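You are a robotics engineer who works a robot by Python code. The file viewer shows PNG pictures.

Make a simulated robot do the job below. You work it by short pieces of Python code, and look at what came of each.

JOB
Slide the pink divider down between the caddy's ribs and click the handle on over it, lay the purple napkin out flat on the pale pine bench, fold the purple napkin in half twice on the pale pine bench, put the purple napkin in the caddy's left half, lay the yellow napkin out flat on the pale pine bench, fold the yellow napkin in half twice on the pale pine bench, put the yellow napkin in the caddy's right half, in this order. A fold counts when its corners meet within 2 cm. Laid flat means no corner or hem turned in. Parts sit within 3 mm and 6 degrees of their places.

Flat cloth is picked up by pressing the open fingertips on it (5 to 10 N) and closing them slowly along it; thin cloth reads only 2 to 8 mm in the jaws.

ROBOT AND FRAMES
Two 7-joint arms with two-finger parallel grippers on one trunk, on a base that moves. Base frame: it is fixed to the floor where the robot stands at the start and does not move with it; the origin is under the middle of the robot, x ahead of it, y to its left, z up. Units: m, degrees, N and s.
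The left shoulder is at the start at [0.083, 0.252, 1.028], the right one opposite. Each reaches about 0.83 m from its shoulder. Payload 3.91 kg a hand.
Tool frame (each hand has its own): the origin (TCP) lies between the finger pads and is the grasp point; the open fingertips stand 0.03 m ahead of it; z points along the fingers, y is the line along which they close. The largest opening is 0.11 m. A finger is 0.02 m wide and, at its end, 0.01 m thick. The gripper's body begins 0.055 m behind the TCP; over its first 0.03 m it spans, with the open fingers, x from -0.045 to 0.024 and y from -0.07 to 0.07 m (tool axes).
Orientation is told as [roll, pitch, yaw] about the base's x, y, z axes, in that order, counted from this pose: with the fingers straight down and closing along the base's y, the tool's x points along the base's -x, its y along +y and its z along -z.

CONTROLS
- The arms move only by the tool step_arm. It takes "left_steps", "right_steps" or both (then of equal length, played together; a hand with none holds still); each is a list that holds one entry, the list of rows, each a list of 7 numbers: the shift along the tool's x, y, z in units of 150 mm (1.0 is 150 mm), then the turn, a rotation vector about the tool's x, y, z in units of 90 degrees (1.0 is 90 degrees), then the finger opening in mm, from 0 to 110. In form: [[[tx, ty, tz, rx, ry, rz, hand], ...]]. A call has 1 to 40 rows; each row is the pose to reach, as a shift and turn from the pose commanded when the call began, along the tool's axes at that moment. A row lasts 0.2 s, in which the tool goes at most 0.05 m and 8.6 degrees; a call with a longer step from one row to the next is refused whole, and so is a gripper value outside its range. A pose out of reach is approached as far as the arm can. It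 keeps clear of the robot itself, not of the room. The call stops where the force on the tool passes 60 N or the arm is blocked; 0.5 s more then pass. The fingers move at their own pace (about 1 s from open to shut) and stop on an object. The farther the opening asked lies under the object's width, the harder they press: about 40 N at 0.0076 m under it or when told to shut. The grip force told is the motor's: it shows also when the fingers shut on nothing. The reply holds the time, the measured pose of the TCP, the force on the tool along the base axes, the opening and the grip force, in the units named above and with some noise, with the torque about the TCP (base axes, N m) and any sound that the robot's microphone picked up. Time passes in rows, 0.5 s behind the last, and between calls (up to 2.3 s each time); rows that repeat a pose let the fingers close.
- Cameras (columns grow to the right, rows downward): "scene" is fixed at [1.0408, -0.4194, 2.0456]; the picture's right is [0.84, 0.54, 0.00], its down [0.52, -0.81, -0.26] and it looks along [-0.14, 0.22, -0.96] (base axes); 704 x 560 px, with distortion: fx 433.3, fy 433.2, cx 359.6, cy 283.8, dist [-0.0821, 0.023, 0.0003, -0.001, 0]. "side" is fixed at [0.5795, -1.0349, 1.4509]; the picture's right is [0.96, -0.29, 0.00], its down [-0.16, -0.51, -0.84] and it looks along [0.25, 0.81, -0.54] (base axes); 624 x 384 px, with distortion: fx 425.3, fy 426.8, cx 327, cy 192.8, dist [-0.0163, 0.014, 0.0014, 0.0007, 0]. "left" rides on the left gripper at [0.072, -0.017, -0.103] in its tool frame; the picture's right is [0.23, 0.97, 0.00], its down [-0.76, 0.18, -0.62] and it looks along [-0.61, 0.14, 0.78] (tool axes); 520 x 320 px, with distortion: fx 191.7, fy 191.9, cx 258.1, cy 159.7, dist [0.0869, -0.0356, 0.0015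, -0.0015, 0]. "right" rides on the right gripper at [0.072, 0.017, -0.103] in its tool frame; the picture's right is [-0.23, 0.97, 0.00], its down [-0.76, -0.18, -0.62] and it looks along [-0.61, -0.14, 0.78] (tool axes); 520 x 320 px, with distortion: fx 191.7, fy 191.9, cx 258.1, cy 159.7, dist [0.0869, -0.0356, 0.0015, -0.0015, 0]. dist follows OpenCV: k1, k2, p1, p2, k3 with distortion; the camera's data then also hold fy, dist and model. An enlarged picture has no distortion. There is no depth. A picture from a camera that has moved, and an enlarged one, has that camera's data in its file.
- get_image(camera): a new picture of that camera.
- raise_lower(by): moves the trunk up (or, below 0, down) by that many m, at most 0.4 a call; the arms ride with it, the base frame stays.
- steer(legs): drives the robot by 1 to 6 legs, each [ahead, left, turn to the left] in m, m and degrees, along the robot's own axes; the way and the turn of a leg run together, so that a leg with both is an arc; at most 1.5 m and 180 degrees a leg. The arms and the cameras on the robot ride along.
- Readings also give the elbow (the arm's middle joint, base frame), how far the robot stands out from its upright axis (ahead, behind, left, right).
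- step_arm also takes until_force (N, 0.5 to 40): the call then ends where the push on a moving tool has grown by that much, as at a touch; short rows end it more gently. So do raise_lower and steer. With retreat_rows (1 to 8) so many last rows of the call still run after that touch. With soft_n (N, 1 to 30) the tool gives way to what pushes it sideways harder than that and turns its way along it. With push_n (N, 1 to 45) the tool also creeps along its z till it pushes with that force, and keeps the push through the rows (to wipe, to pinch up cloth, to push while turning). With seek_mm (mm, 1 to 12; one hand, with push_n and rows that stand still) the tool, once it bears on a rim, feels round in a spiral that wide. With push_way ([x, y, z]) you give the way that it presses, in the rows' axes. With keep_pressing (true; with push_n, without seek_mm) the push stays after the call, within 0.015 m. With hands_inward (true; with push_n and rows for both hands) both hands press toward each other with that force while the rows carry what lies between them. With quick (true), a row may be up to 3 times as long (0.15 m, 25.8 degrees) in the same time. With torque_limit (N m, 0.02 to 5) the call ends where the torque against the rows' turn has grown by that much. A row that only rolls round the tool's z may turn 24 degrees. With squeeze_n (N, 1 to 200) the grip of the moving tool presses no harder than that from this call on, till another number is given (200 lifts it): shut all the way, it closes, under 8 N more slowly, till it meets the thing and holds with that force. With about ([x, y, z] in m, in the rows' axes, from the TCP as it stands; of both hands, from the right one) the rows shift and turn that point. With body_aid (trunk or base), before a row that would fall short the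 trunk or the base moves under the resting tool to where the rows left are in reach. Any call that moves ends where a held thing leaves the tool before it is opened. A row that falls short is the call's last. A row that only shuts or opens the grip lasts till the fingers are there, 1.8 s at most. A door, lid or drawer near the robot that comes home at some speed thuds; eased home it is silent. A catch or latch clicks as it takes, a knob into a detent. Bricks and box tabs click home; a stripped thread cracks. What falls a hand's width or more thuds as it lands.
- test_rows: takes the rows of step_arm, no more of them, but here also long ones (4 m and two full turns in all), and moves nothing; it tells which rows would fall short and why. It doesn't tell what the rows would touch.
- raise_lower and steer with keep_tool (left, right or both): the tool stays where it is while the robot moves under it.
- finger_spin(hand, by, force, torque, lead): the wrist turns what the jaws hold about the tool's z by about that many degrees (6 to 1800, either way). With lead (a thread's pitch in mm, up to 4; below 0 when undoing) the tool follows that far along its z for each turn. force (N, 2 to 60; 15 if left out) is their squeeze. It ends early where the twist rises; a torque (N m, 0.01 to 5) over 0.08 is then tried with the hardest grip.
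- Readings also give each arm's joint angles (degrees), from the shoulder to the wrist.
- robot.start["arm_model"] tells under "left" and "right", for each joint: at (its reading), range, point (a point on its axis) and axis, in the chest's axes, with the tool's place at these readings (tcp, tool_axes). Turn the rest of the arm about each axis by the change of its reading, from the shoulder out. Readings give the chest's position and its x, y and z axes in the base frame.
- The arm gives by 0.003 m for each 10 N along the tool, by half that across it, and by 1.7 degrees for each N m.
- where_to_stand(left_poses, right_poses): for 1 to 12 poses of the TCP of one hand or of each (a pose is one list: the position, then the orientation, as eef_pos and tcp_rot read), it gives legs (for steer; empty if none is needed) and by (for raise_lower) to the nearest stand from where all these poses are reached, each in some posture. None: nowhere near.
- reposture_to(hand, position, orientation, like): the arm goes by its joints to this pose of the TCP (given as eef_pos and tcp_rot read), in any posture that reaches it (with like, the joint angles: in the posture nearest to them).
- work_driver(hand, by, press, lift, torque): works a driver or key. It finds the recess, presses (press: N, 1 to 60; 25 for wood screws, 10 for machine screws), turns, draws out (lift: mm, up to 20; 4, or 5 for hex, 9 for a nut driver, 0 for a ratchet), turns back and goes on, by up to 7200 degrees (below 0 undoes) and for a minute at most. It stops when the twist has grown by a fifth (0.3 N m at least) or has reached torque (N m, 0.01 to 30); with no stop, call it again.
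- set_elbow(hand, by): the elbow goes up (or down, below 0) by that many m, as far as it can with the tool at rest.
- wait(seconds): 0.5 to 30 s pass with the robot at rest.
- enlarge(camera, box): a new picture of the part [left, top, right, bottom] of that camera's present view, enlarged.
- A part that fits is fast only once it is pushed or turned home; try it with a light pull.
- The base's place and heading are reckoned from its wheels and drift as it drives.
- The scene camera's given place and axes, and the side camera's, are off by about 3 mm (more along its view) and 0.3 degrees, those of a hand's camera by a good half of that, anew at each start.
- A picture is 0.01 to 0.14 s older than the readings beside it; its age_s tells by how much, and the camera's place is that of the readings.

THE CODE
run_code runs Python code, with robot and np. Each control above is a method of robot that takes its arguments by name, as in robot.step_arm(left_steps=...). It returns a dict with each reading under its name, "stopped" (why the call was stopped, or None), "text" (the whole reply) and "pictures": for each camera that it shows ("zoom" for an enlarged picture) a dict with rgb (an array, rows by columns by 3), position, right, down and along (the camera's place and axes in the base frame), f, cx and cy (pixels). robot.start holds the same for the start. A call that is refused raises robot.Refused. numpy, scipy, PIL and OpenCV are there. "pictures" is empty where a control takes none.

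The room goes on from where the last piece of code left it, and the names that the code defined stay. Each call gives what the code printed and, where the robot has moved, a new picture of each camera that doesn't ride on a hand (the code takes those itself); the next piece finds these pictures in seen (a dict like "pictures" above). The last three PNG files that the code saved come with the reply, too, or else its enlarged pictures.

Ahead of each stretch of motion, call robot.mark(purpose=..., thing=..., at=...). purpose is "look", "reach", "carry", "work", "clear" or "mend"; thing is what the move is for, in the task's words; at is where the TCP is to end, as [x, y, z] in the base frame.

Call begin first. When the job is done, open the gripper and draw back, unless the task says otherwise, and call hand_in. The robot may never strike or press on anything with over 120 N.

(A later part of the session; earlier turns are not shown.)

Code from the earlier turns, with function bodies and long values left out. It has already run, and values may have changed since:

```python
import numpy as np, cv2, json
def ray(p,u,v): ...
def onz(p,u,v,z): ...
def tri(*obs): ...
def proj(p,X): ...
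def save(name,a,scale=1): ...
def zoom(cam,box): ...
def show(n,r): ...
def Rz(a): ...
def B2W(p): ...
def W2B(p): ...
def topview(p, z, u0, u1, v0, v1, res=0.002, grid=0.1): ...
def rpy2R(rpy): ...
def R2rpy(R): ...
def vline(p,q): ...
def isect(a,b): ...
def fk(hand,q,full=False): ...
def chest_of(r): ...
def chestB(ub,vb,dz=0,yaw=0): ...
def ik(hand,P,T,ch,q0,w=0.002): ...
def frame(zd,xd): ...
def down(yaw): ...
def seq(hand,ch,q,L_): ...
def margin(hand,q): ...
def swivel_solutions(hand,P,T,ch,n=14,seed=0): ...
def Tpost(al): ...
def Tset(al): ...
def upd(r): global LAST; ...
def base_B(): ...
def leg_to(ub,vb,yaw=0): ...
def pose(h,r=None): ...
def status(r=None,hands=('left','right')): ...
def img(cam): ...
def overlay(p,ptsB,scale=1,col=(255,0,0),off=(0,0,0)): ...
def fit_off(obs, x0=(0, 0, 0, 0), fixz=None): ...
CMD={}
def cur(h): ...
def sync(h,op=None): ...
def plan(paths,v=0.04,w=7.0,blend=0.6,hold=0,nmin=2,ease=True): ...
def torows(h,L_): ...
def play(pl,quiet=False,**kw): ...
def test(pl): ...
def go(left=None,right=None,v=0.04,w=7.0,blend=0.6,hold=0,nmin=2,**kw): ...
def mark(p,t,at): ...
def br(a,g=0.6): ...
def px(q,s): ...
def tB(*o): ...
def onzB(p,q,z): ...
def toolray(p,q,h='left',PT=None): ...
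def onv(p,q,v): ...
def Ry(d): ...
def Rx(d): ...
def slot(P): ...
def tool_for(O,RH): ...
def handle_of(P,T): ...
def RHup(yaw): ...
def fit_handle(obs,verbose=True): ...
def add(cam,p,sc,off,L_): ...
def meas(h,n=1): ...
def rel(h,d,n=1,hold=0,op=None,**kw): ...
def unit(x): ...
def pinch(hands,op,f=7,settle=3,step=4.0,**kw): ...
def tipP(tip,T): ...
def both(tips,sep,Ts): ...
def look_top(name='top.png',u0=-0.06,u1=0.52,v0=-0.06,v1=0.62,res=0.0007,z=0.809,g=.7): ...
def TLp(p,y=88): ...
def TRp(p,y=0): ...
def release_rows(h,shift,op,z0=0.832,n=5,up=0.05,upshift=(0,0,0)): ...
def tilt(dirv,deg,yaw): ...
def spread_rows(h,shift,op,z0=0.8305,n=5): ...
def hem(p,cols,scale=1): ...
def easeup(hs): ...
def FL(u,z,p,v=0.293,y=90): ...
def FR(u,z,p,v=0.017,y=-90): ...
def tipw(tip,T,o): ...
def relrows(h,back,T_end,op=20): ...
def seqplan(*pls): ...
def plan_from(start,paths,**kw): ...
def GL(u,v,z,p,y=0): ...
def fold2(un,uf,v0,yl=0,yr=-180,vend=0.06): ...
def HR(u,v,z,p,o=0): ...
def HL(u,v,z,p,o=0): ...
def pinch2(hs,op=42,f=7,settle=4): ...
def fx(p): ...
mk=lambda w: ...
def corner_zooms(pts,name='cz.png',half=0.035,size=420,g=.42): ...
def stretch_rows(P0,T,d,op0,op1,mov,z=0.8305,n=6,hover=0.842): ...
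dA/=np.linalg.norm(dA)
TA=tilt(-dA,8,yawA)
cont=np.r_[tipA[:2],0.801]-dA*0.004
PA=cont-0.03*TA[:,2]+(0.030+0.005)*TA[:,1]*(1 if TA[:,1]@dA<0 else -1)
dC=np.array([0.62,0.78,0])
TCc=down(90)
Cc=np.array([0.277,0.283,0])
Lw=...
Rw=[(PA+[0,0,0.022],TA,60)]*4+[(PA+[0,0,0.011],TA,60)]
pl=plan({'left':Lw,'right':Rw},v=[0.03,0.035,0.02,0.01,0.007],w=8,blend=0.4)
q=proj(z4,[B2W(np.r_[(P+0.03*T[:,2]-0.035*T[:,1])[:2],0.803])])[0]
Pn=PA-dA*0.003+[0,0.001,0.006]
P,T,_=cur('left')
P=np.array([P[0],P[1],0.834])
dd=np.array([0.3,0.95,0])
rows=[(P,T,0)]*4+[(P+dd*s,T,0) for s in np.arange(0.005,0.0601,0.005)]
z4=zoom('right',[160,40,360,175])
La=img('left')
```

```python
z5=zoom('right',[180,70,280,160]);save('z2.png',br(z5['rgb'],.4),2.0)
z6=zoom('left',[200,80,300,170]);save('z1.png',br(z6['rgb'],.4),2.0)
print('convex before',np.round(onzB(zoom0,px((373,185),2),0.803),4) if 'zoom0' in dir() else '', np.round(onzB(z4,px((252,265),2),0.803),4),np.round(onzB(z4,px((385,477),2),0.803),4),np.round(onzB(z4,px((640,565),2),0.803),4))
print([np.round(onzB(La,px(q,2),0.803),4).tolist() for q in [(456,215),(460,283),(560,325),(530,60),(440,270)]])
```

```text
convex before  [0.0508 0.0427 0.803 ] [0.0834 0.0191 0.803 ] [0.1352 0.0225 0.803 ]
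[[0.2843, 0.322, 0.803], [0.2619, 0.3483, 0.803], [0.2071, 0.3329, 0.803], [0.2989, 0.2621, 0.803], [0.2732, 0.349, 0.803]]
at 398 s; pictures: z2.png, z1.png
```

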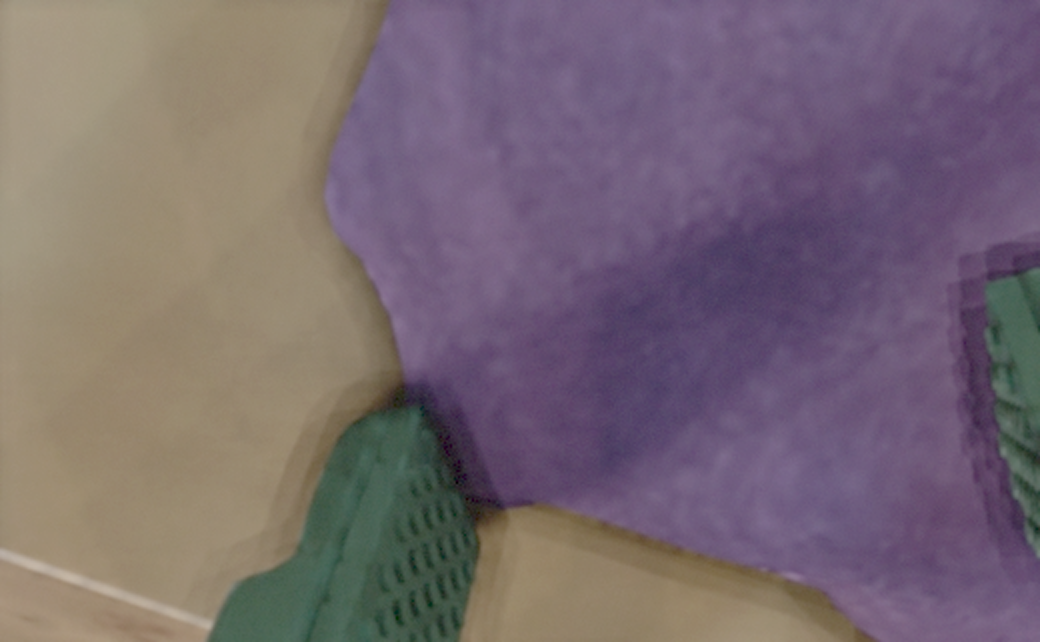

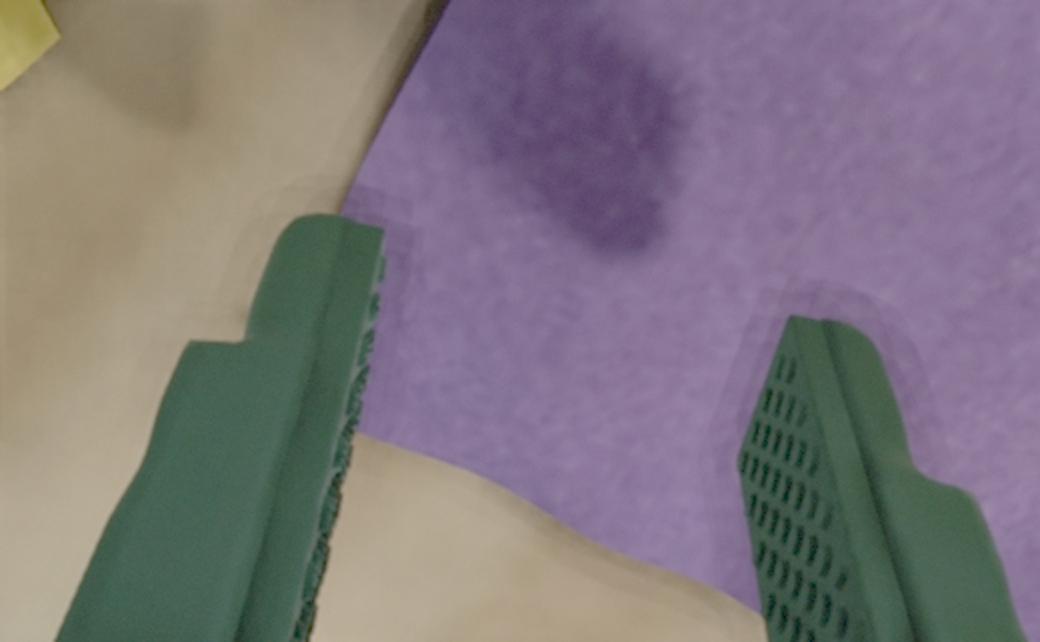

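```python
dg=np.array([0.53,0.848,0]);Cp=np.array([0.277,0.351,0]);Tg=down(148)
P0=Cp-dg*0.052
mark('mend','purple napkin',P0+[0,0,0.831])
go(left=[(P0+[0,0,0.852],Tg,42),(P0+[0,0,0.840],Tg,42)],v=0.015,w=8,quiet=True)
P,T,_=cur('left')
ops=[42]*4+[38,34,30,26,22,18,15,12]
r=play({'left':[(P-dg*(42-o)/2000,T,float(o)) for o in ops]},push_n=7,quiet=True)
r=easeup(('left',))
P,T,_=cur('left');log=[]
r=play({'left':[(P+dg*s+[0,0,0.002],T,0) for s in np.arange(0.003,0.0241,0.003)]})
status()
z5=zoom('right',[180,70,280,160]);save('z2.png',br(z5['rgb'],.4),2.0)
p=look_top(u0=0.0,u1=0.38,v0=-0.04,v1=0.42,res=0.0005)
```

```text
left [0.2438 0.298  0.8348] [ -0.3  -0.3 148. ] F [-0.3  0.1 -0.9] M [-0.01 -0.05  0.  ] open 0.0017 grip 35.6 q [126.  30. -93.  96. -88.  88.  34.] elb [0.09 0.57 1.03]
stopped None base [-0.293  0.177 -0.163] chest [-0.227  0.174  1.037] t 403.5
["left joints allow a turn about the tool's z of: [200.0, -140.0]"]
left [0.2546 0.3171 0.8353] [ -0.3  -0.4 148. ] F [-0.7 -0.9 -0.7] M [-0.04  0.04 -0.01] open 0.0017 grip 35.3 q [126.  32. -93.  95. -88.  89.  31.] elb [0.09 0.57 1.03]
stopped None base [-0.293  0.177 -0.163] chest [-0.227  0.174  1.037] t 405.6
["left joints allow a turn about the tool's z of: [200.0, -140.0]"]
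left [0.2546 0.3171 0.8353] [ -0.3  -0.4 148. ] F [-0.7 -0.9 -0.7] M [-0.04  0.04 -0.01] open 0.0017 grip 35.3 q [126.  32. -93.  95. -88.  89.  31.] elb [0.09 0.57 1.03]
right [0.0914 0.0372 0.8368] [  8.    0.  -46.3] F [-0.3  1.   3. ] M [-0.09  0.09 -0.01] open 0.06 grip 0.0 q [126.  44. -92. 136. -96.  83. -42.] elb [ 0.05 -0.29  1.03]
stopped None base [-0.293  0.177 -0.163] chest [-0.227  0.174  1.037] t 405.6
at 406 s; pictures: scene, side, z2.png, top.png
```

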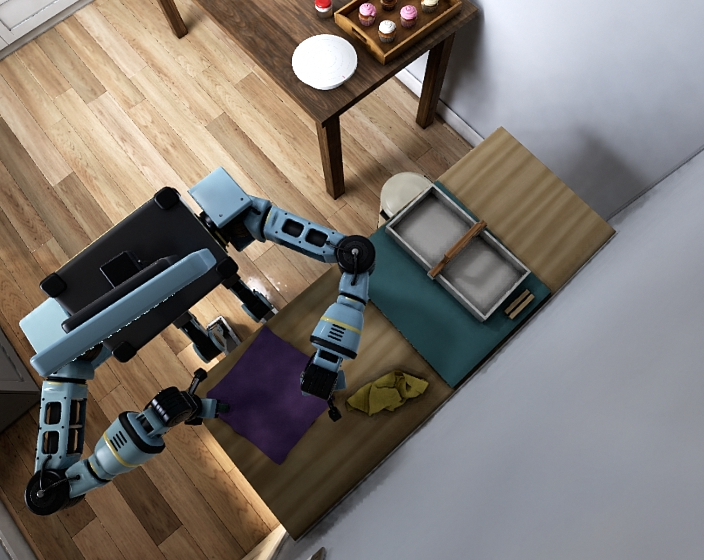

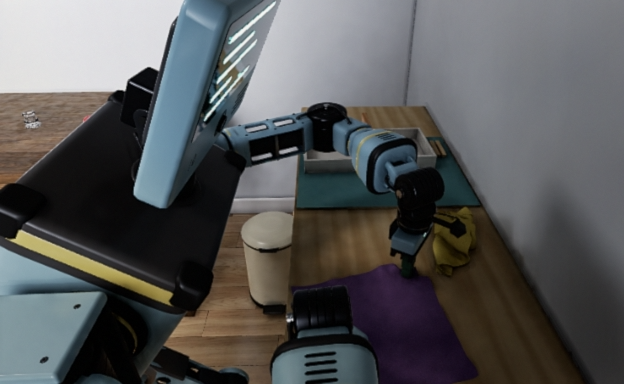

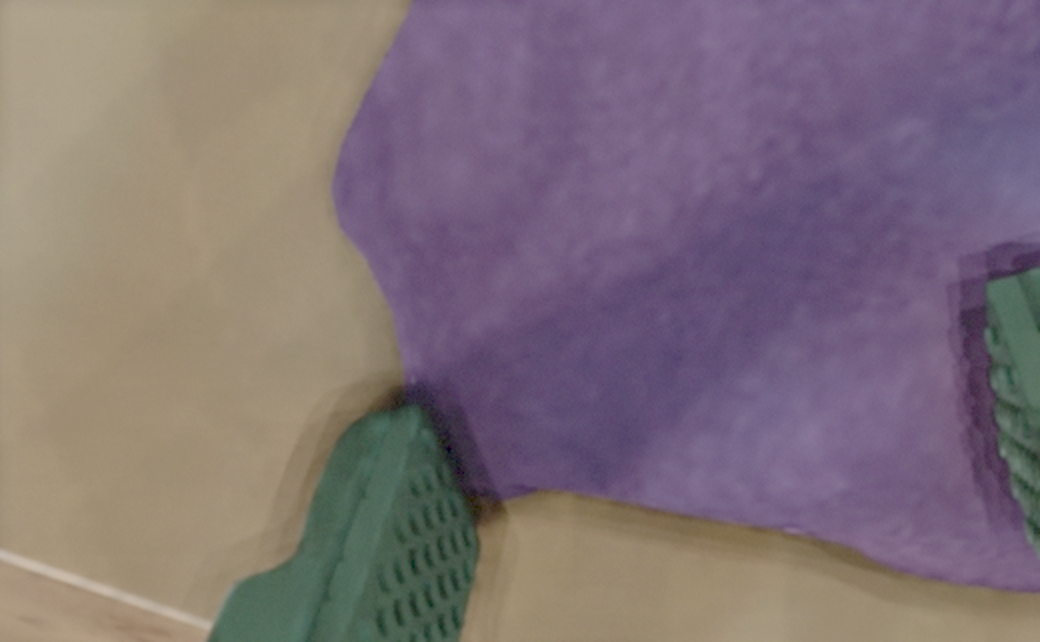

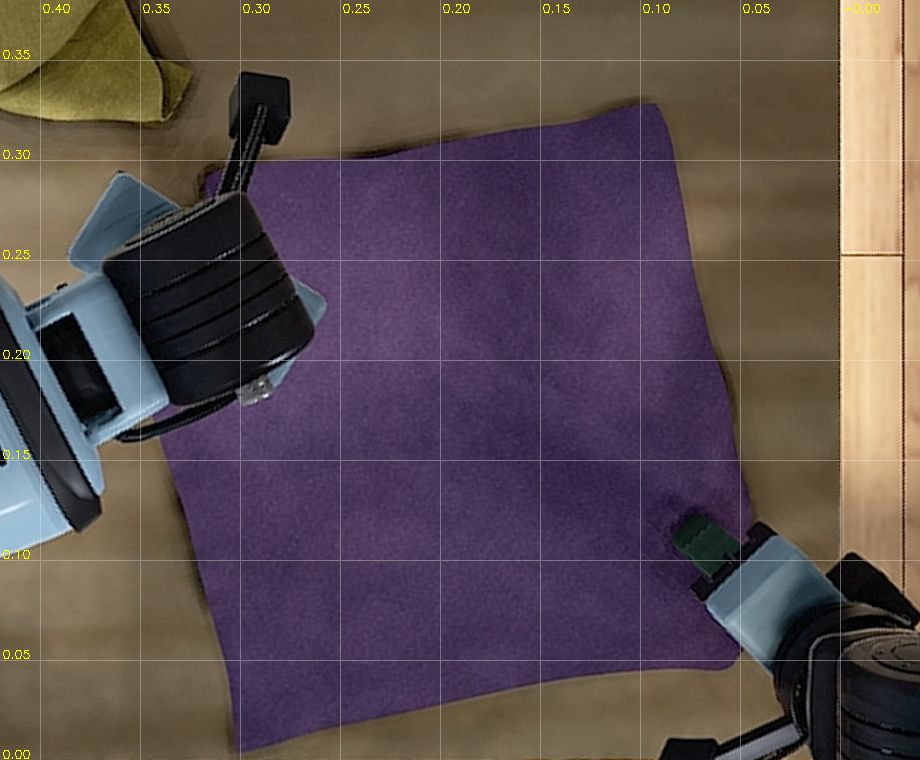

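```python
P,T,_=cur('left');Pb=P-dg*0.022
rows=[(P-dg*0.008,T,0),(P-dg*0.016,T,0),(np.r_[Pb[:2],0.834],T,0)]
A_={'left':rows}
old=CMD['left'];CMD['left']=rows[-1];A_['left']+=spread_rows('left',dg*0.021,42);CMD['left']=old
E=A_['left'][-1][0];A_['left']+=[(E+[0,0,0.01],T,42),(E+[-0.005,0,0.028],T,42)]
P,T,_=cur('right');n=len(A_['left'])
A_['right']=[(P,T,60)]*(n-4)+[(P+[0,0,dz],T,60) for dz in (0.003,0.01,0.02,0.026)]
mark('mend','purple napkin',E+[0,0,0.028])
r=play(A_)
z5=zoom('right',[185,75,275,150]);save('z2.png',br(z5['rgb'],.4),2.4)
p=look_top(u0=0.0,u1=0.38,v0=-0.04,v1=0.42,res=0.0005)
```

```text
left [0.25   0.3174 0.8534] [ -0.3  -0.5 147.8] F [-0.1  0.5 -0.7] M [ 0.01 -0.01 -0.02] open 0.0415 grip 0.1 q [128.  32. -91.  96. -87.  91.  32.] elb [0.09 0.58 1.04]
right [0.0922 0.0358 0.8606] [  8.2   0.  -46.2] F [ 0.  -0.5 -0.7] M [-0.04  0.02 -0.01] open 0.0601 grip 0.1 q [128.  45. -89. 135. -91.  85. -43.] elb [ 0.05 -0.29  1.05]
stopped None base [-0.293  0.178 -0.163] chest [-0.227  0.174  1.037] t 408.6
["left joints allow a turn about the tool's z of: [200.0, -140.0]", "right joints allow a turn about the tool's z of: [210.0, -130.0]"]
at 409 s; pictures: scene, side, z2.png, top.png
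```

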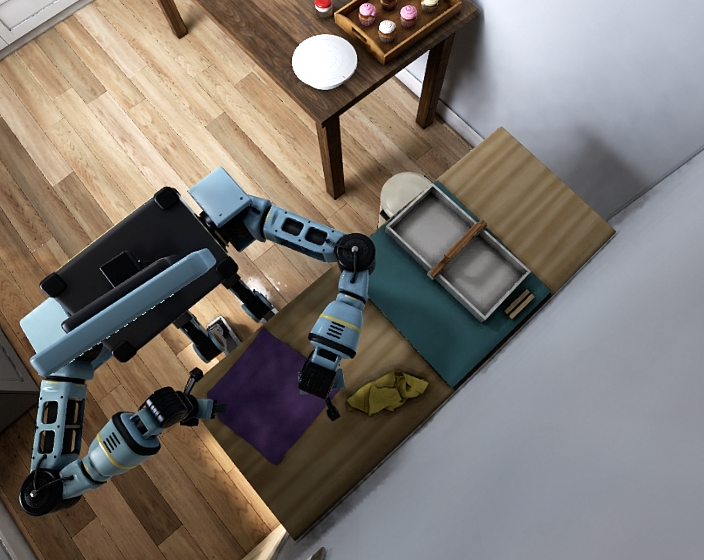

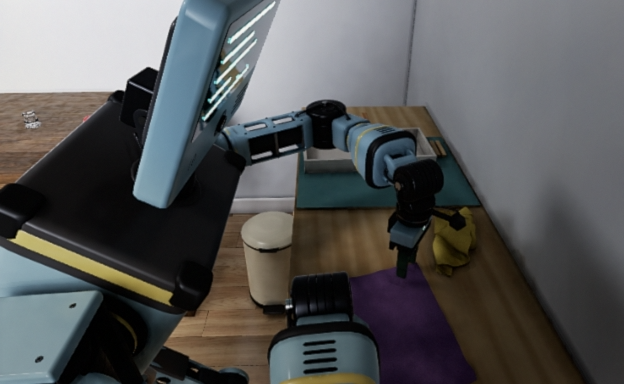

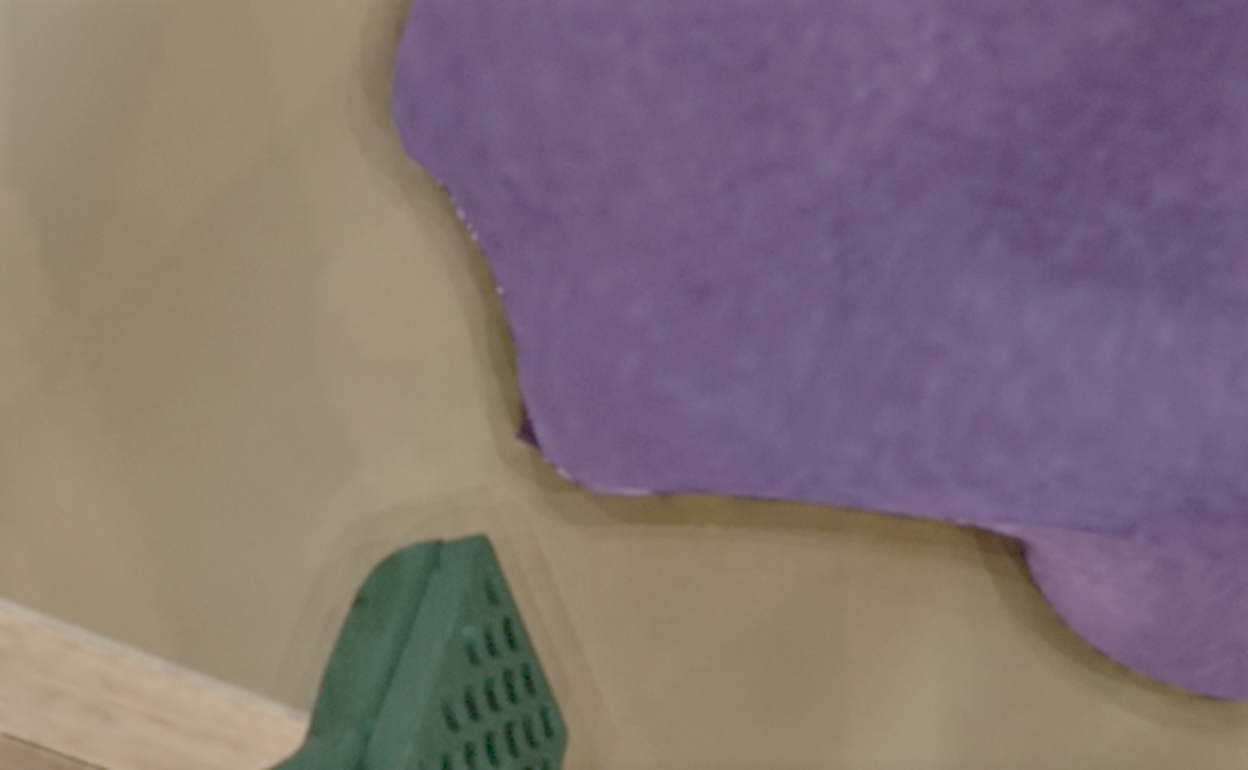

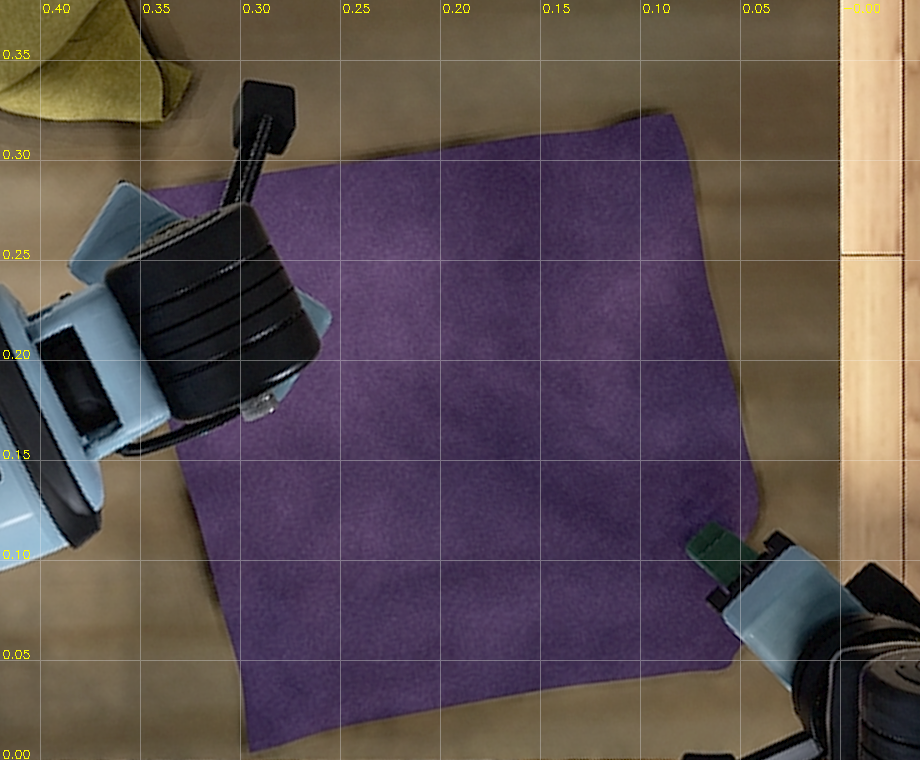

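```python
status()
```

```text
left [0.25   0.3174 0.8534] [ -0.3  -0.5 147.8] F [-0.1  0.5 -0.7] M [ 0.01 -0.01 -0.02] open 0.0415 grip 0.1 q [128.  32. -91.  96. -87.  91.  32.] elb [0.09 0.58 1.04]
right [0.0922 0.0358 0.8606] [  8.2   0.  -46.2] F [ 0.  -0.5 -0.7] M [-0.04  0.02 -0.01] open 0.0601 grip 0.1 q [128.  45. -89. 135. -91.  85. -43.] elb [ 0.05 -0.29  1.05]
stopped None base [-0.293  0.178 -0.163] chest [-0.227  0.174  1.037] t 408.6
at 409 s; pictures: none, as the robot has not moved
```

```python
p=look_top(name='top.png',u0=-0.06,u1=0.52,v0=-0.06,v1=0.62,res=0.0007)
r_=img('right');save('r.png',br(r_['rgb'],.6),2)
s_=img('side');save('s.png',s_['rgb'],2)
```

```text
at 409 s; pictures: top.png, r.png, s.png
```

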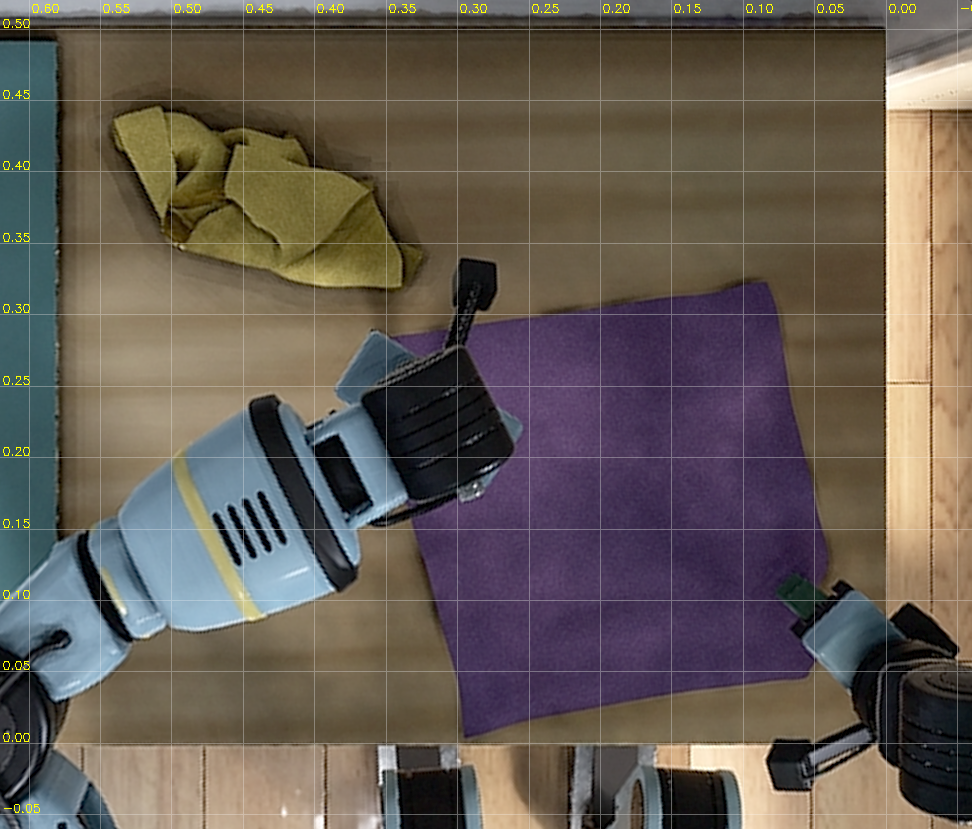

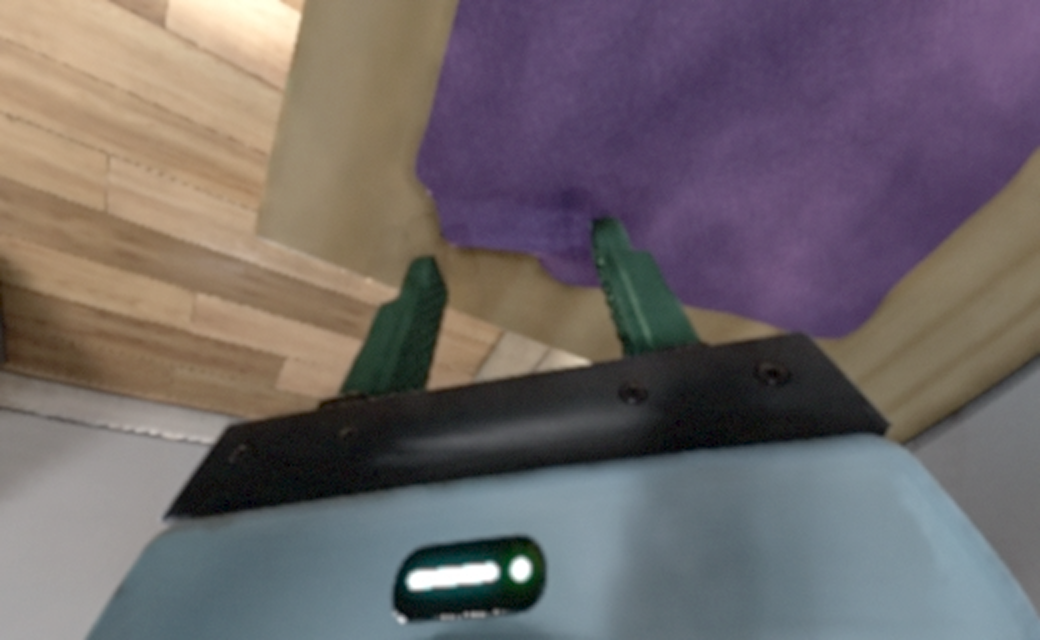

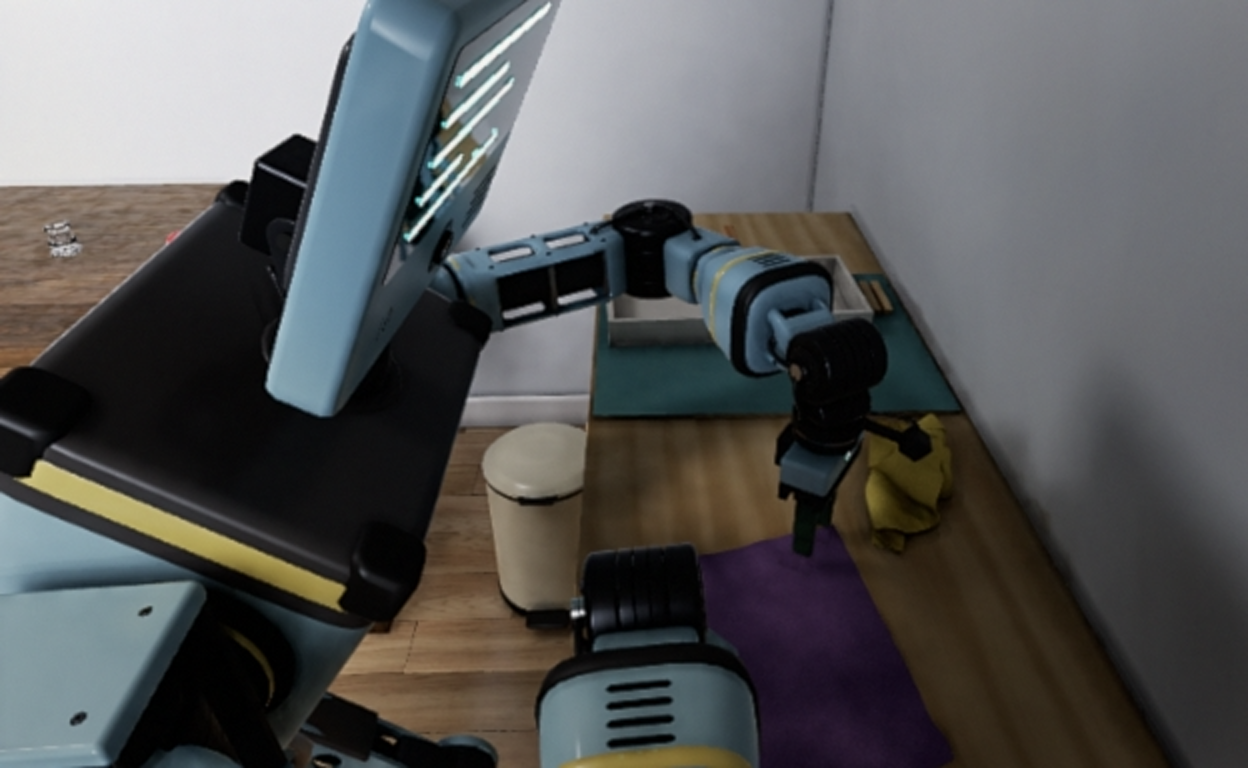

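```python
p=zoom('right',[180,50,320,160]);save('rz.png',br(p['rgb'],.5),1)
print(p['rgb'].shape)
r_=img('right')
save('rt.png',br(topview(r_,0.804,0.0,0.22,-0.04,0.16,0.00025,0.02),.55))
```

```text
(321, 520, 3)
at 409 s; pictures: rz.png, rt.png
```

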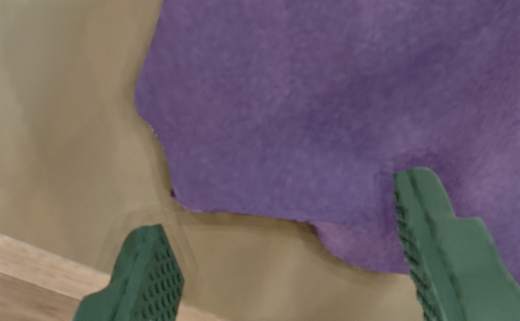

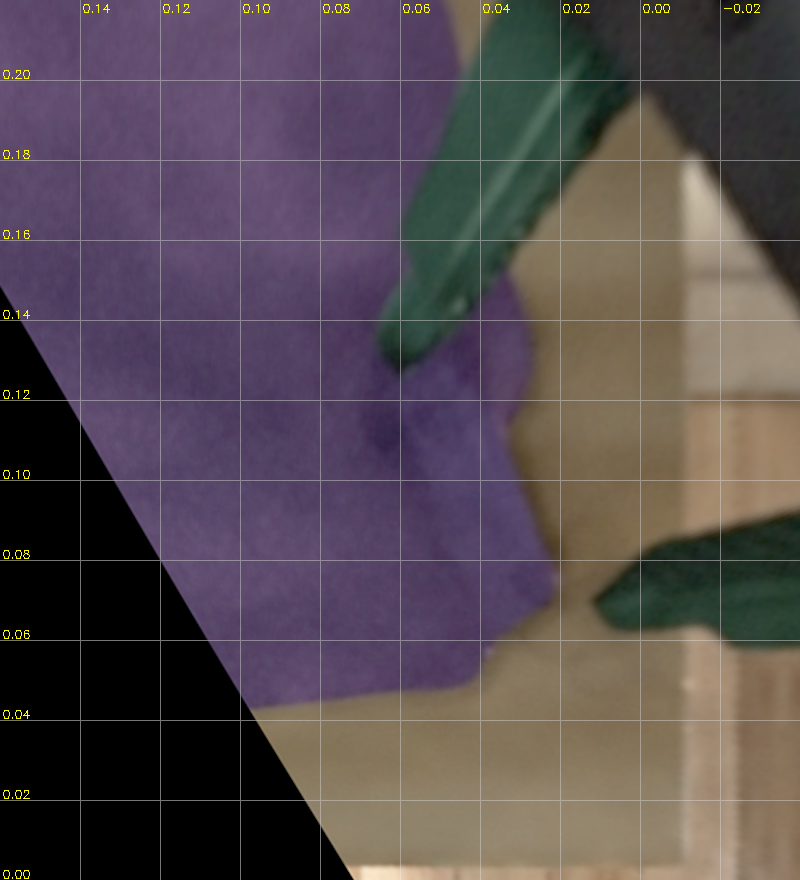

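```python
ZA=p
print('cam',W2B(ZA['position']))
for q in [(172,193),(188,211),(136,100),(312,223)]:
    print(q,[np.round(onzB(ZA,q,z)[:2],4) for z in (0.803,0.808,0.813)])
dA=np.array([-0.72,-0.69,0]);dA/=np.linalg.norm(dA)
tipA=np.array([0.066,0.019,0.801])
TR=tilt(-dA,4,-46)
PR=tipA+dA*0.052+[0,0,0.058]
for yaw,tl in ((224,20),(44,28)):
    TL=tilt(dA,tl,yaw)
    tl_=np.array([0.104,0.058,0.83])
    mid=(np.array([0.18,0.2,0.88]),tilt(dA,tl/2,(148+yaw)/2),100)
    pl=plan({'left':[mid,tipw(tl_,TL,100)],'right':[((cur('right')[0]+PR)/2+[0,0,0.004],TR,90),(PR,TR,90)]})
    print(yaw);test(pl)
```

```text
cam [0.042  0.0904 0.9662]
(172, 193) [array([0.0692, 0.0231]), array([0.0684, 0.0252]), array([0.0676, 0.0272])]
(188, 211) [array([0.0759, 0.0199]), array([0.0749, 0.022 ]), array([0.0739, 0.0242])]
(136, 100) [array([0.0498, 0.0433]), array([0.0496, 0.0447]), array([0.0494, 0.0462])]
(312, 223) [array([0.1129, 0.0337]), array([0.1107, 0.0354]), array([0.1086, 0.0372])]
224
14 rows: right hand would fall short: row 11, 12, 13, 14 (row 11: joint 4 at its end (1 is at the shoulder); short by 0.009 m and 0.0 degrees; the last pose is in reach with the trunk moved by 0.1 m; with body_aid the robot looks for a place from which the rows are in reach)
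44
18 rows: right hand would fall short: row 14, 15, 16, 17, 18 (row 14: joint 4 at its end (1 is at the shoulder); short by 0.007 m and 0.0 degrees; the last pose is in reach with the trunk moved by 0.1 m; with body_aid the robot looks for a place from which the rows are in reach)
at 409 s; pictures: scene, side
```

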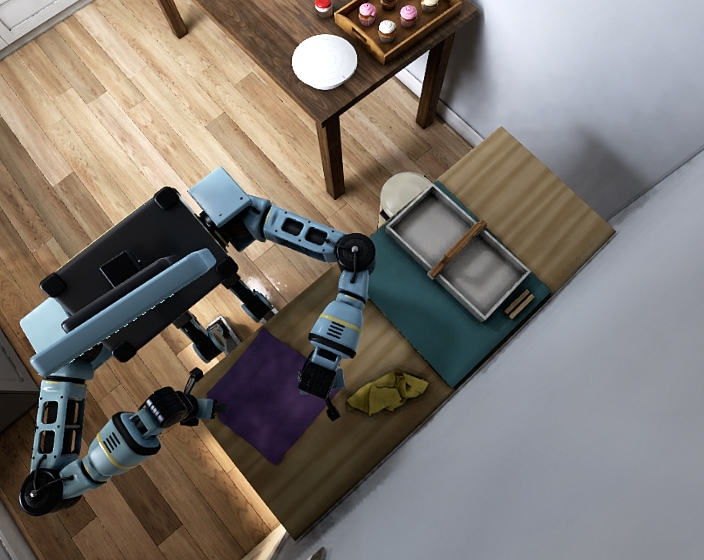

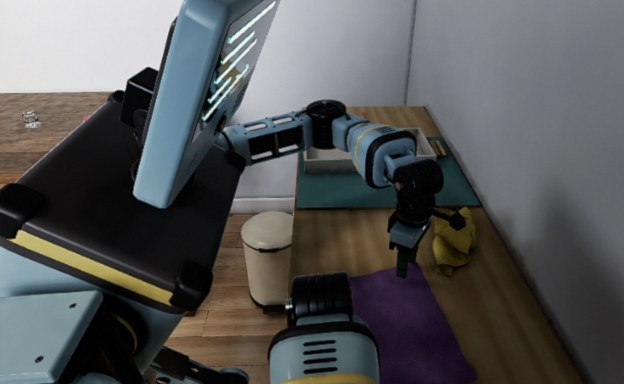

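```python
dD=np.array([0.55,0.835,0]);dD/=np.linalg.norm(dD)
tipA=np.array([0.069,0.023,0.801])
TR=tilt(-dD,3,-33.4)
fc=tipA+dD*0.001   # finger centre
PR=tipP(fc-dD*0.045+[0,0,0.022],TR)
TL=tilt(-dD,20,236)
tl_=np.array([0.093,0.062,0.826])
mid=(np.array([0.18,0.2,0.88]),tilt(-dD,10,(148+236)/2),98)
pl=plan({'left':[mid,tipw(tl_,TL,98)],'right':[((cur('right')[0]+PR)/2+[0,0,0.004],TR,80),(PR,TR,80)]})
test(pl)
dn=plan_from(pl,{'left':[tipw(tl_+[0,0,-0.022],TL,98)],'right':[(PR+[0,0,-0.02],TR,80)]})
test(seqplan(pl,dn))
```

```text
15 rows: every row is in reach
17 rows: every row is in reach
at 409 s; pictures: scene, side
```

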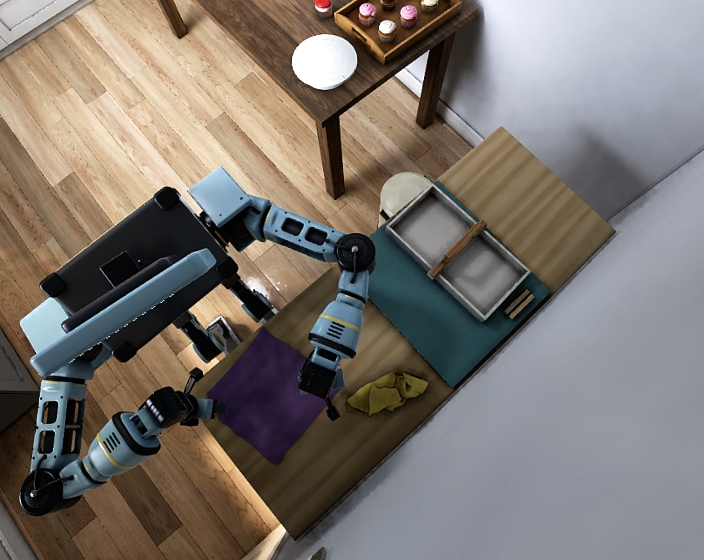

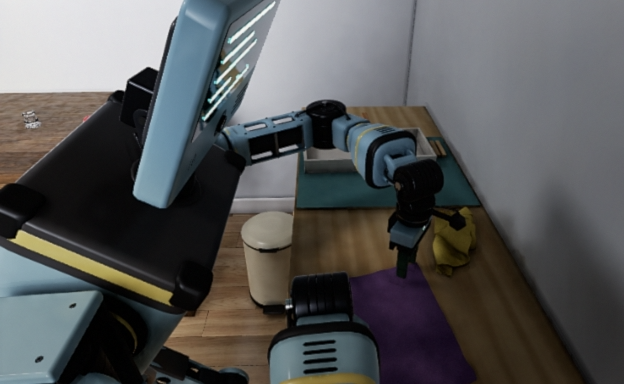

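```python
mark('mend','purple napkin corner',tipP(tl_,TL))
r=play(pl)
l_=img('left');r_=img('right')
save('l.png',br(l_['rgb'],.55),2);save('r.png',br(r_['rgb'],.55),2)
for c,pp in (('left',l_),('right',r_)):
    print(c,W2B(pp['position']),proj(pp,[B2W(tipA)]))
```

```text
left [0.0978 0.0691 0.8503] [  -0.1  -20.  -123.9] F [-0.7  0.6  0.6] M [ 0.01 -0.02  0.03] open 0.0974 grip 0.1 q [126.   6. -91. 100. -78.  72. 148.] elb [0.12 0.43 1.03]
right [ 0.0474 -0.0122  0.8507] [ -2.9  -0.1 -33.6] F [-0.3 -0.5 -0.2] M [-0.02  0.02  0.03] open 0.0805 grip 0.1 q [129.  50. -91. 141. -85.  92. -55.] elb [ 0.03 -0.31  1.04]
stopped None base [-0.293  0.178 -0.163] chest [-0.226  0.174  1.036] t 411.8
["left joints allow a turn about the tool's z of: [170.0, -60.0]", "right joints allow a turn about the tool's z of: [230.0, -110.0]"]
left [0.1404 0.1627 0.9235] [[252.9485 138.0524]]
right [-0.0014  0.0475  0.9524] [[309.9867 106.1147]]
at 412 s; pictures: scene, side, l.png, r.png
```

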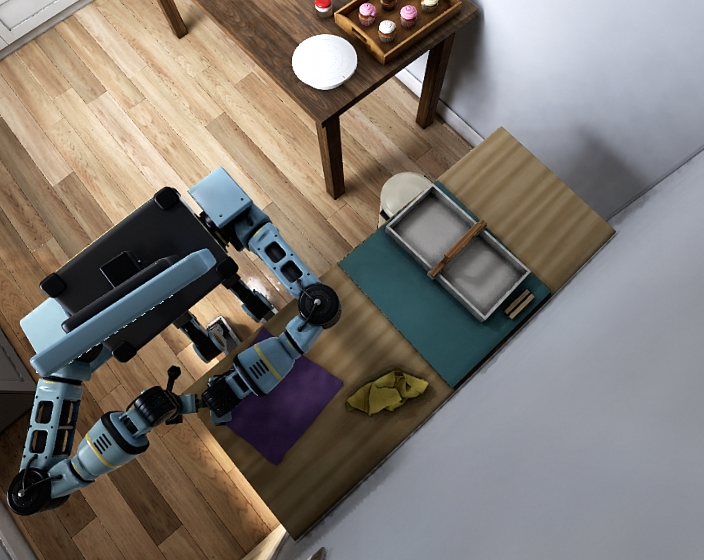

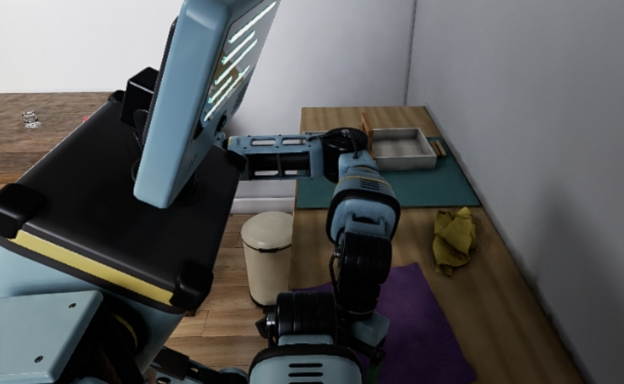

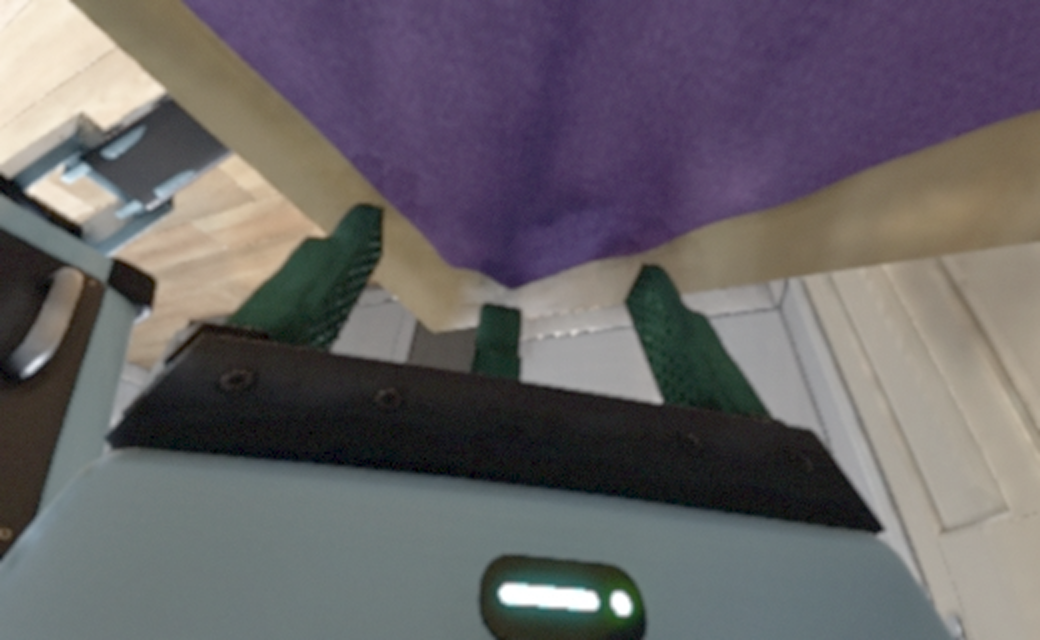

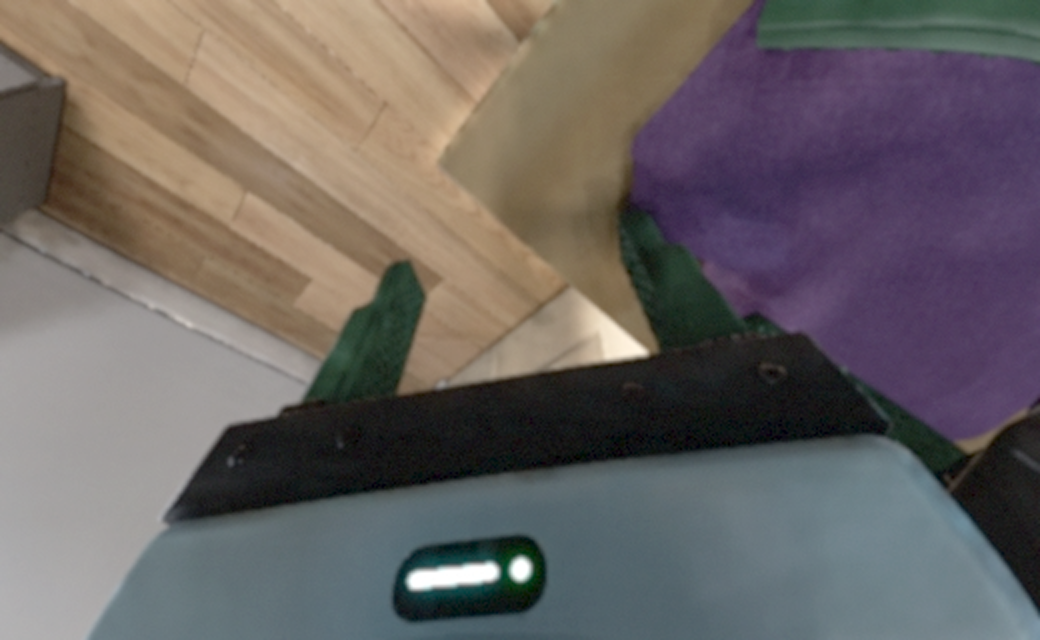

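```python
ZL=zoom('left',[200,100,330,180]);ZR=zoom('right',[270,55,400,135])
save('l.png',br(ZL['rgb'],.5),2);save('r.png',br(ZR['rgb'],.5),2)
```

```text
at 412 s; pictures: l.png, r.png
```

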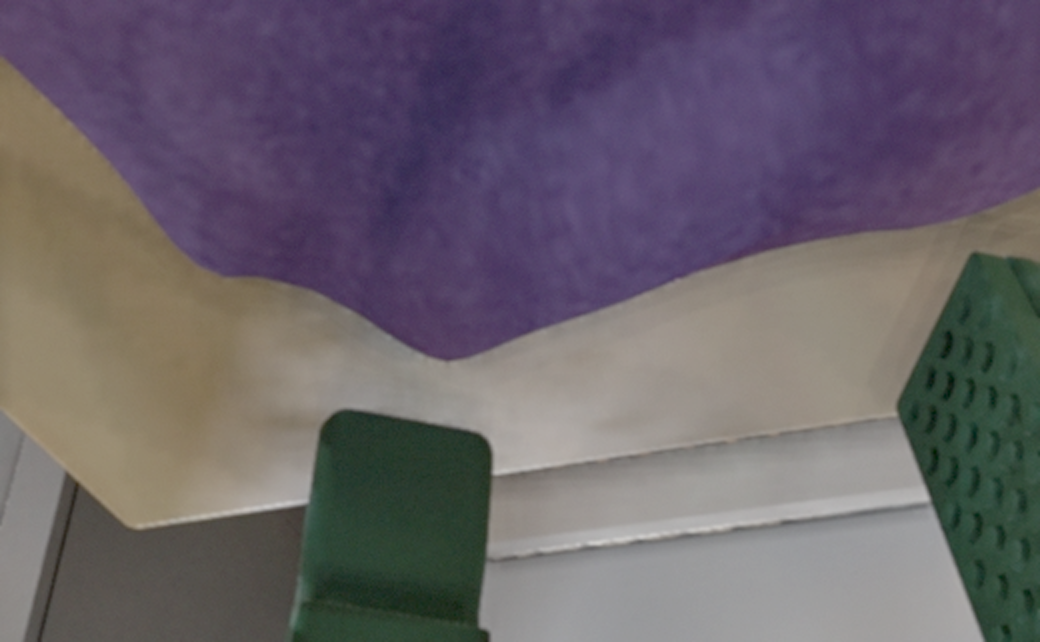

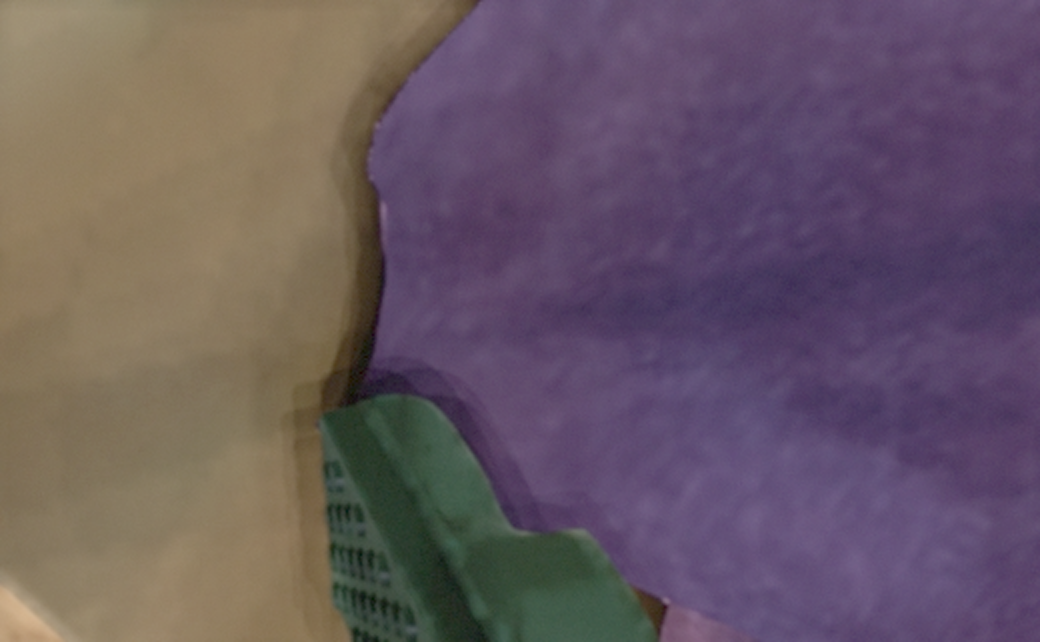

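```python
print('tip',tB((ZA,172,193),(ZR,*px((318,425),2))))
print('top',tB((ZA,188,211),(ZL,*px((450,360),2))))
print('(0,2)',tB((ZA,136,100),(ZL,*px((205,268),2)),(ZR,*px((374,135),2))))
print([onzB(ZR,px((318,425),2),z) for z in (0.802,0.805,0.81)])
P,T=pose('right');print('finger centre',P+0.03*T[:,2]+0.045*T[:,1],T[:,1])
P,T=pose('left');print('L fingers',P+0.03*T[:,2]+0.054*T[:,1],P+0.03*T[:,2]-0.054*T[:,1])
ZR2=zoom('right',[295,92,335,117]);save('r.png',br(ZR2['rgb'],.45),2)
```

```text
tip (array([0.0703, 0.0209, 0.799 ]), [0.6, 0.6])
top (array([0.074 , 0.0237, 0.8114]), [0.2, 0.2])
(0,2) (array([0.0494, 0.0428, 0.8059]), [1.4, 0.4, 1.2])
[array([0.0693, 0.021 , 0.802 ]), array([0.0679, 0.0215, 0.805 ]), array([0.0656, 0.0224, 0.81  ])]
finger centre [0.0714 0.024  0.8185] [ 0.5522  0.8322 -0.0506]
L fingers [0.1369 0.0305 0.822 ] [0.0472 0.0907 0.8222]
at 412 s; pictures: r.png
```

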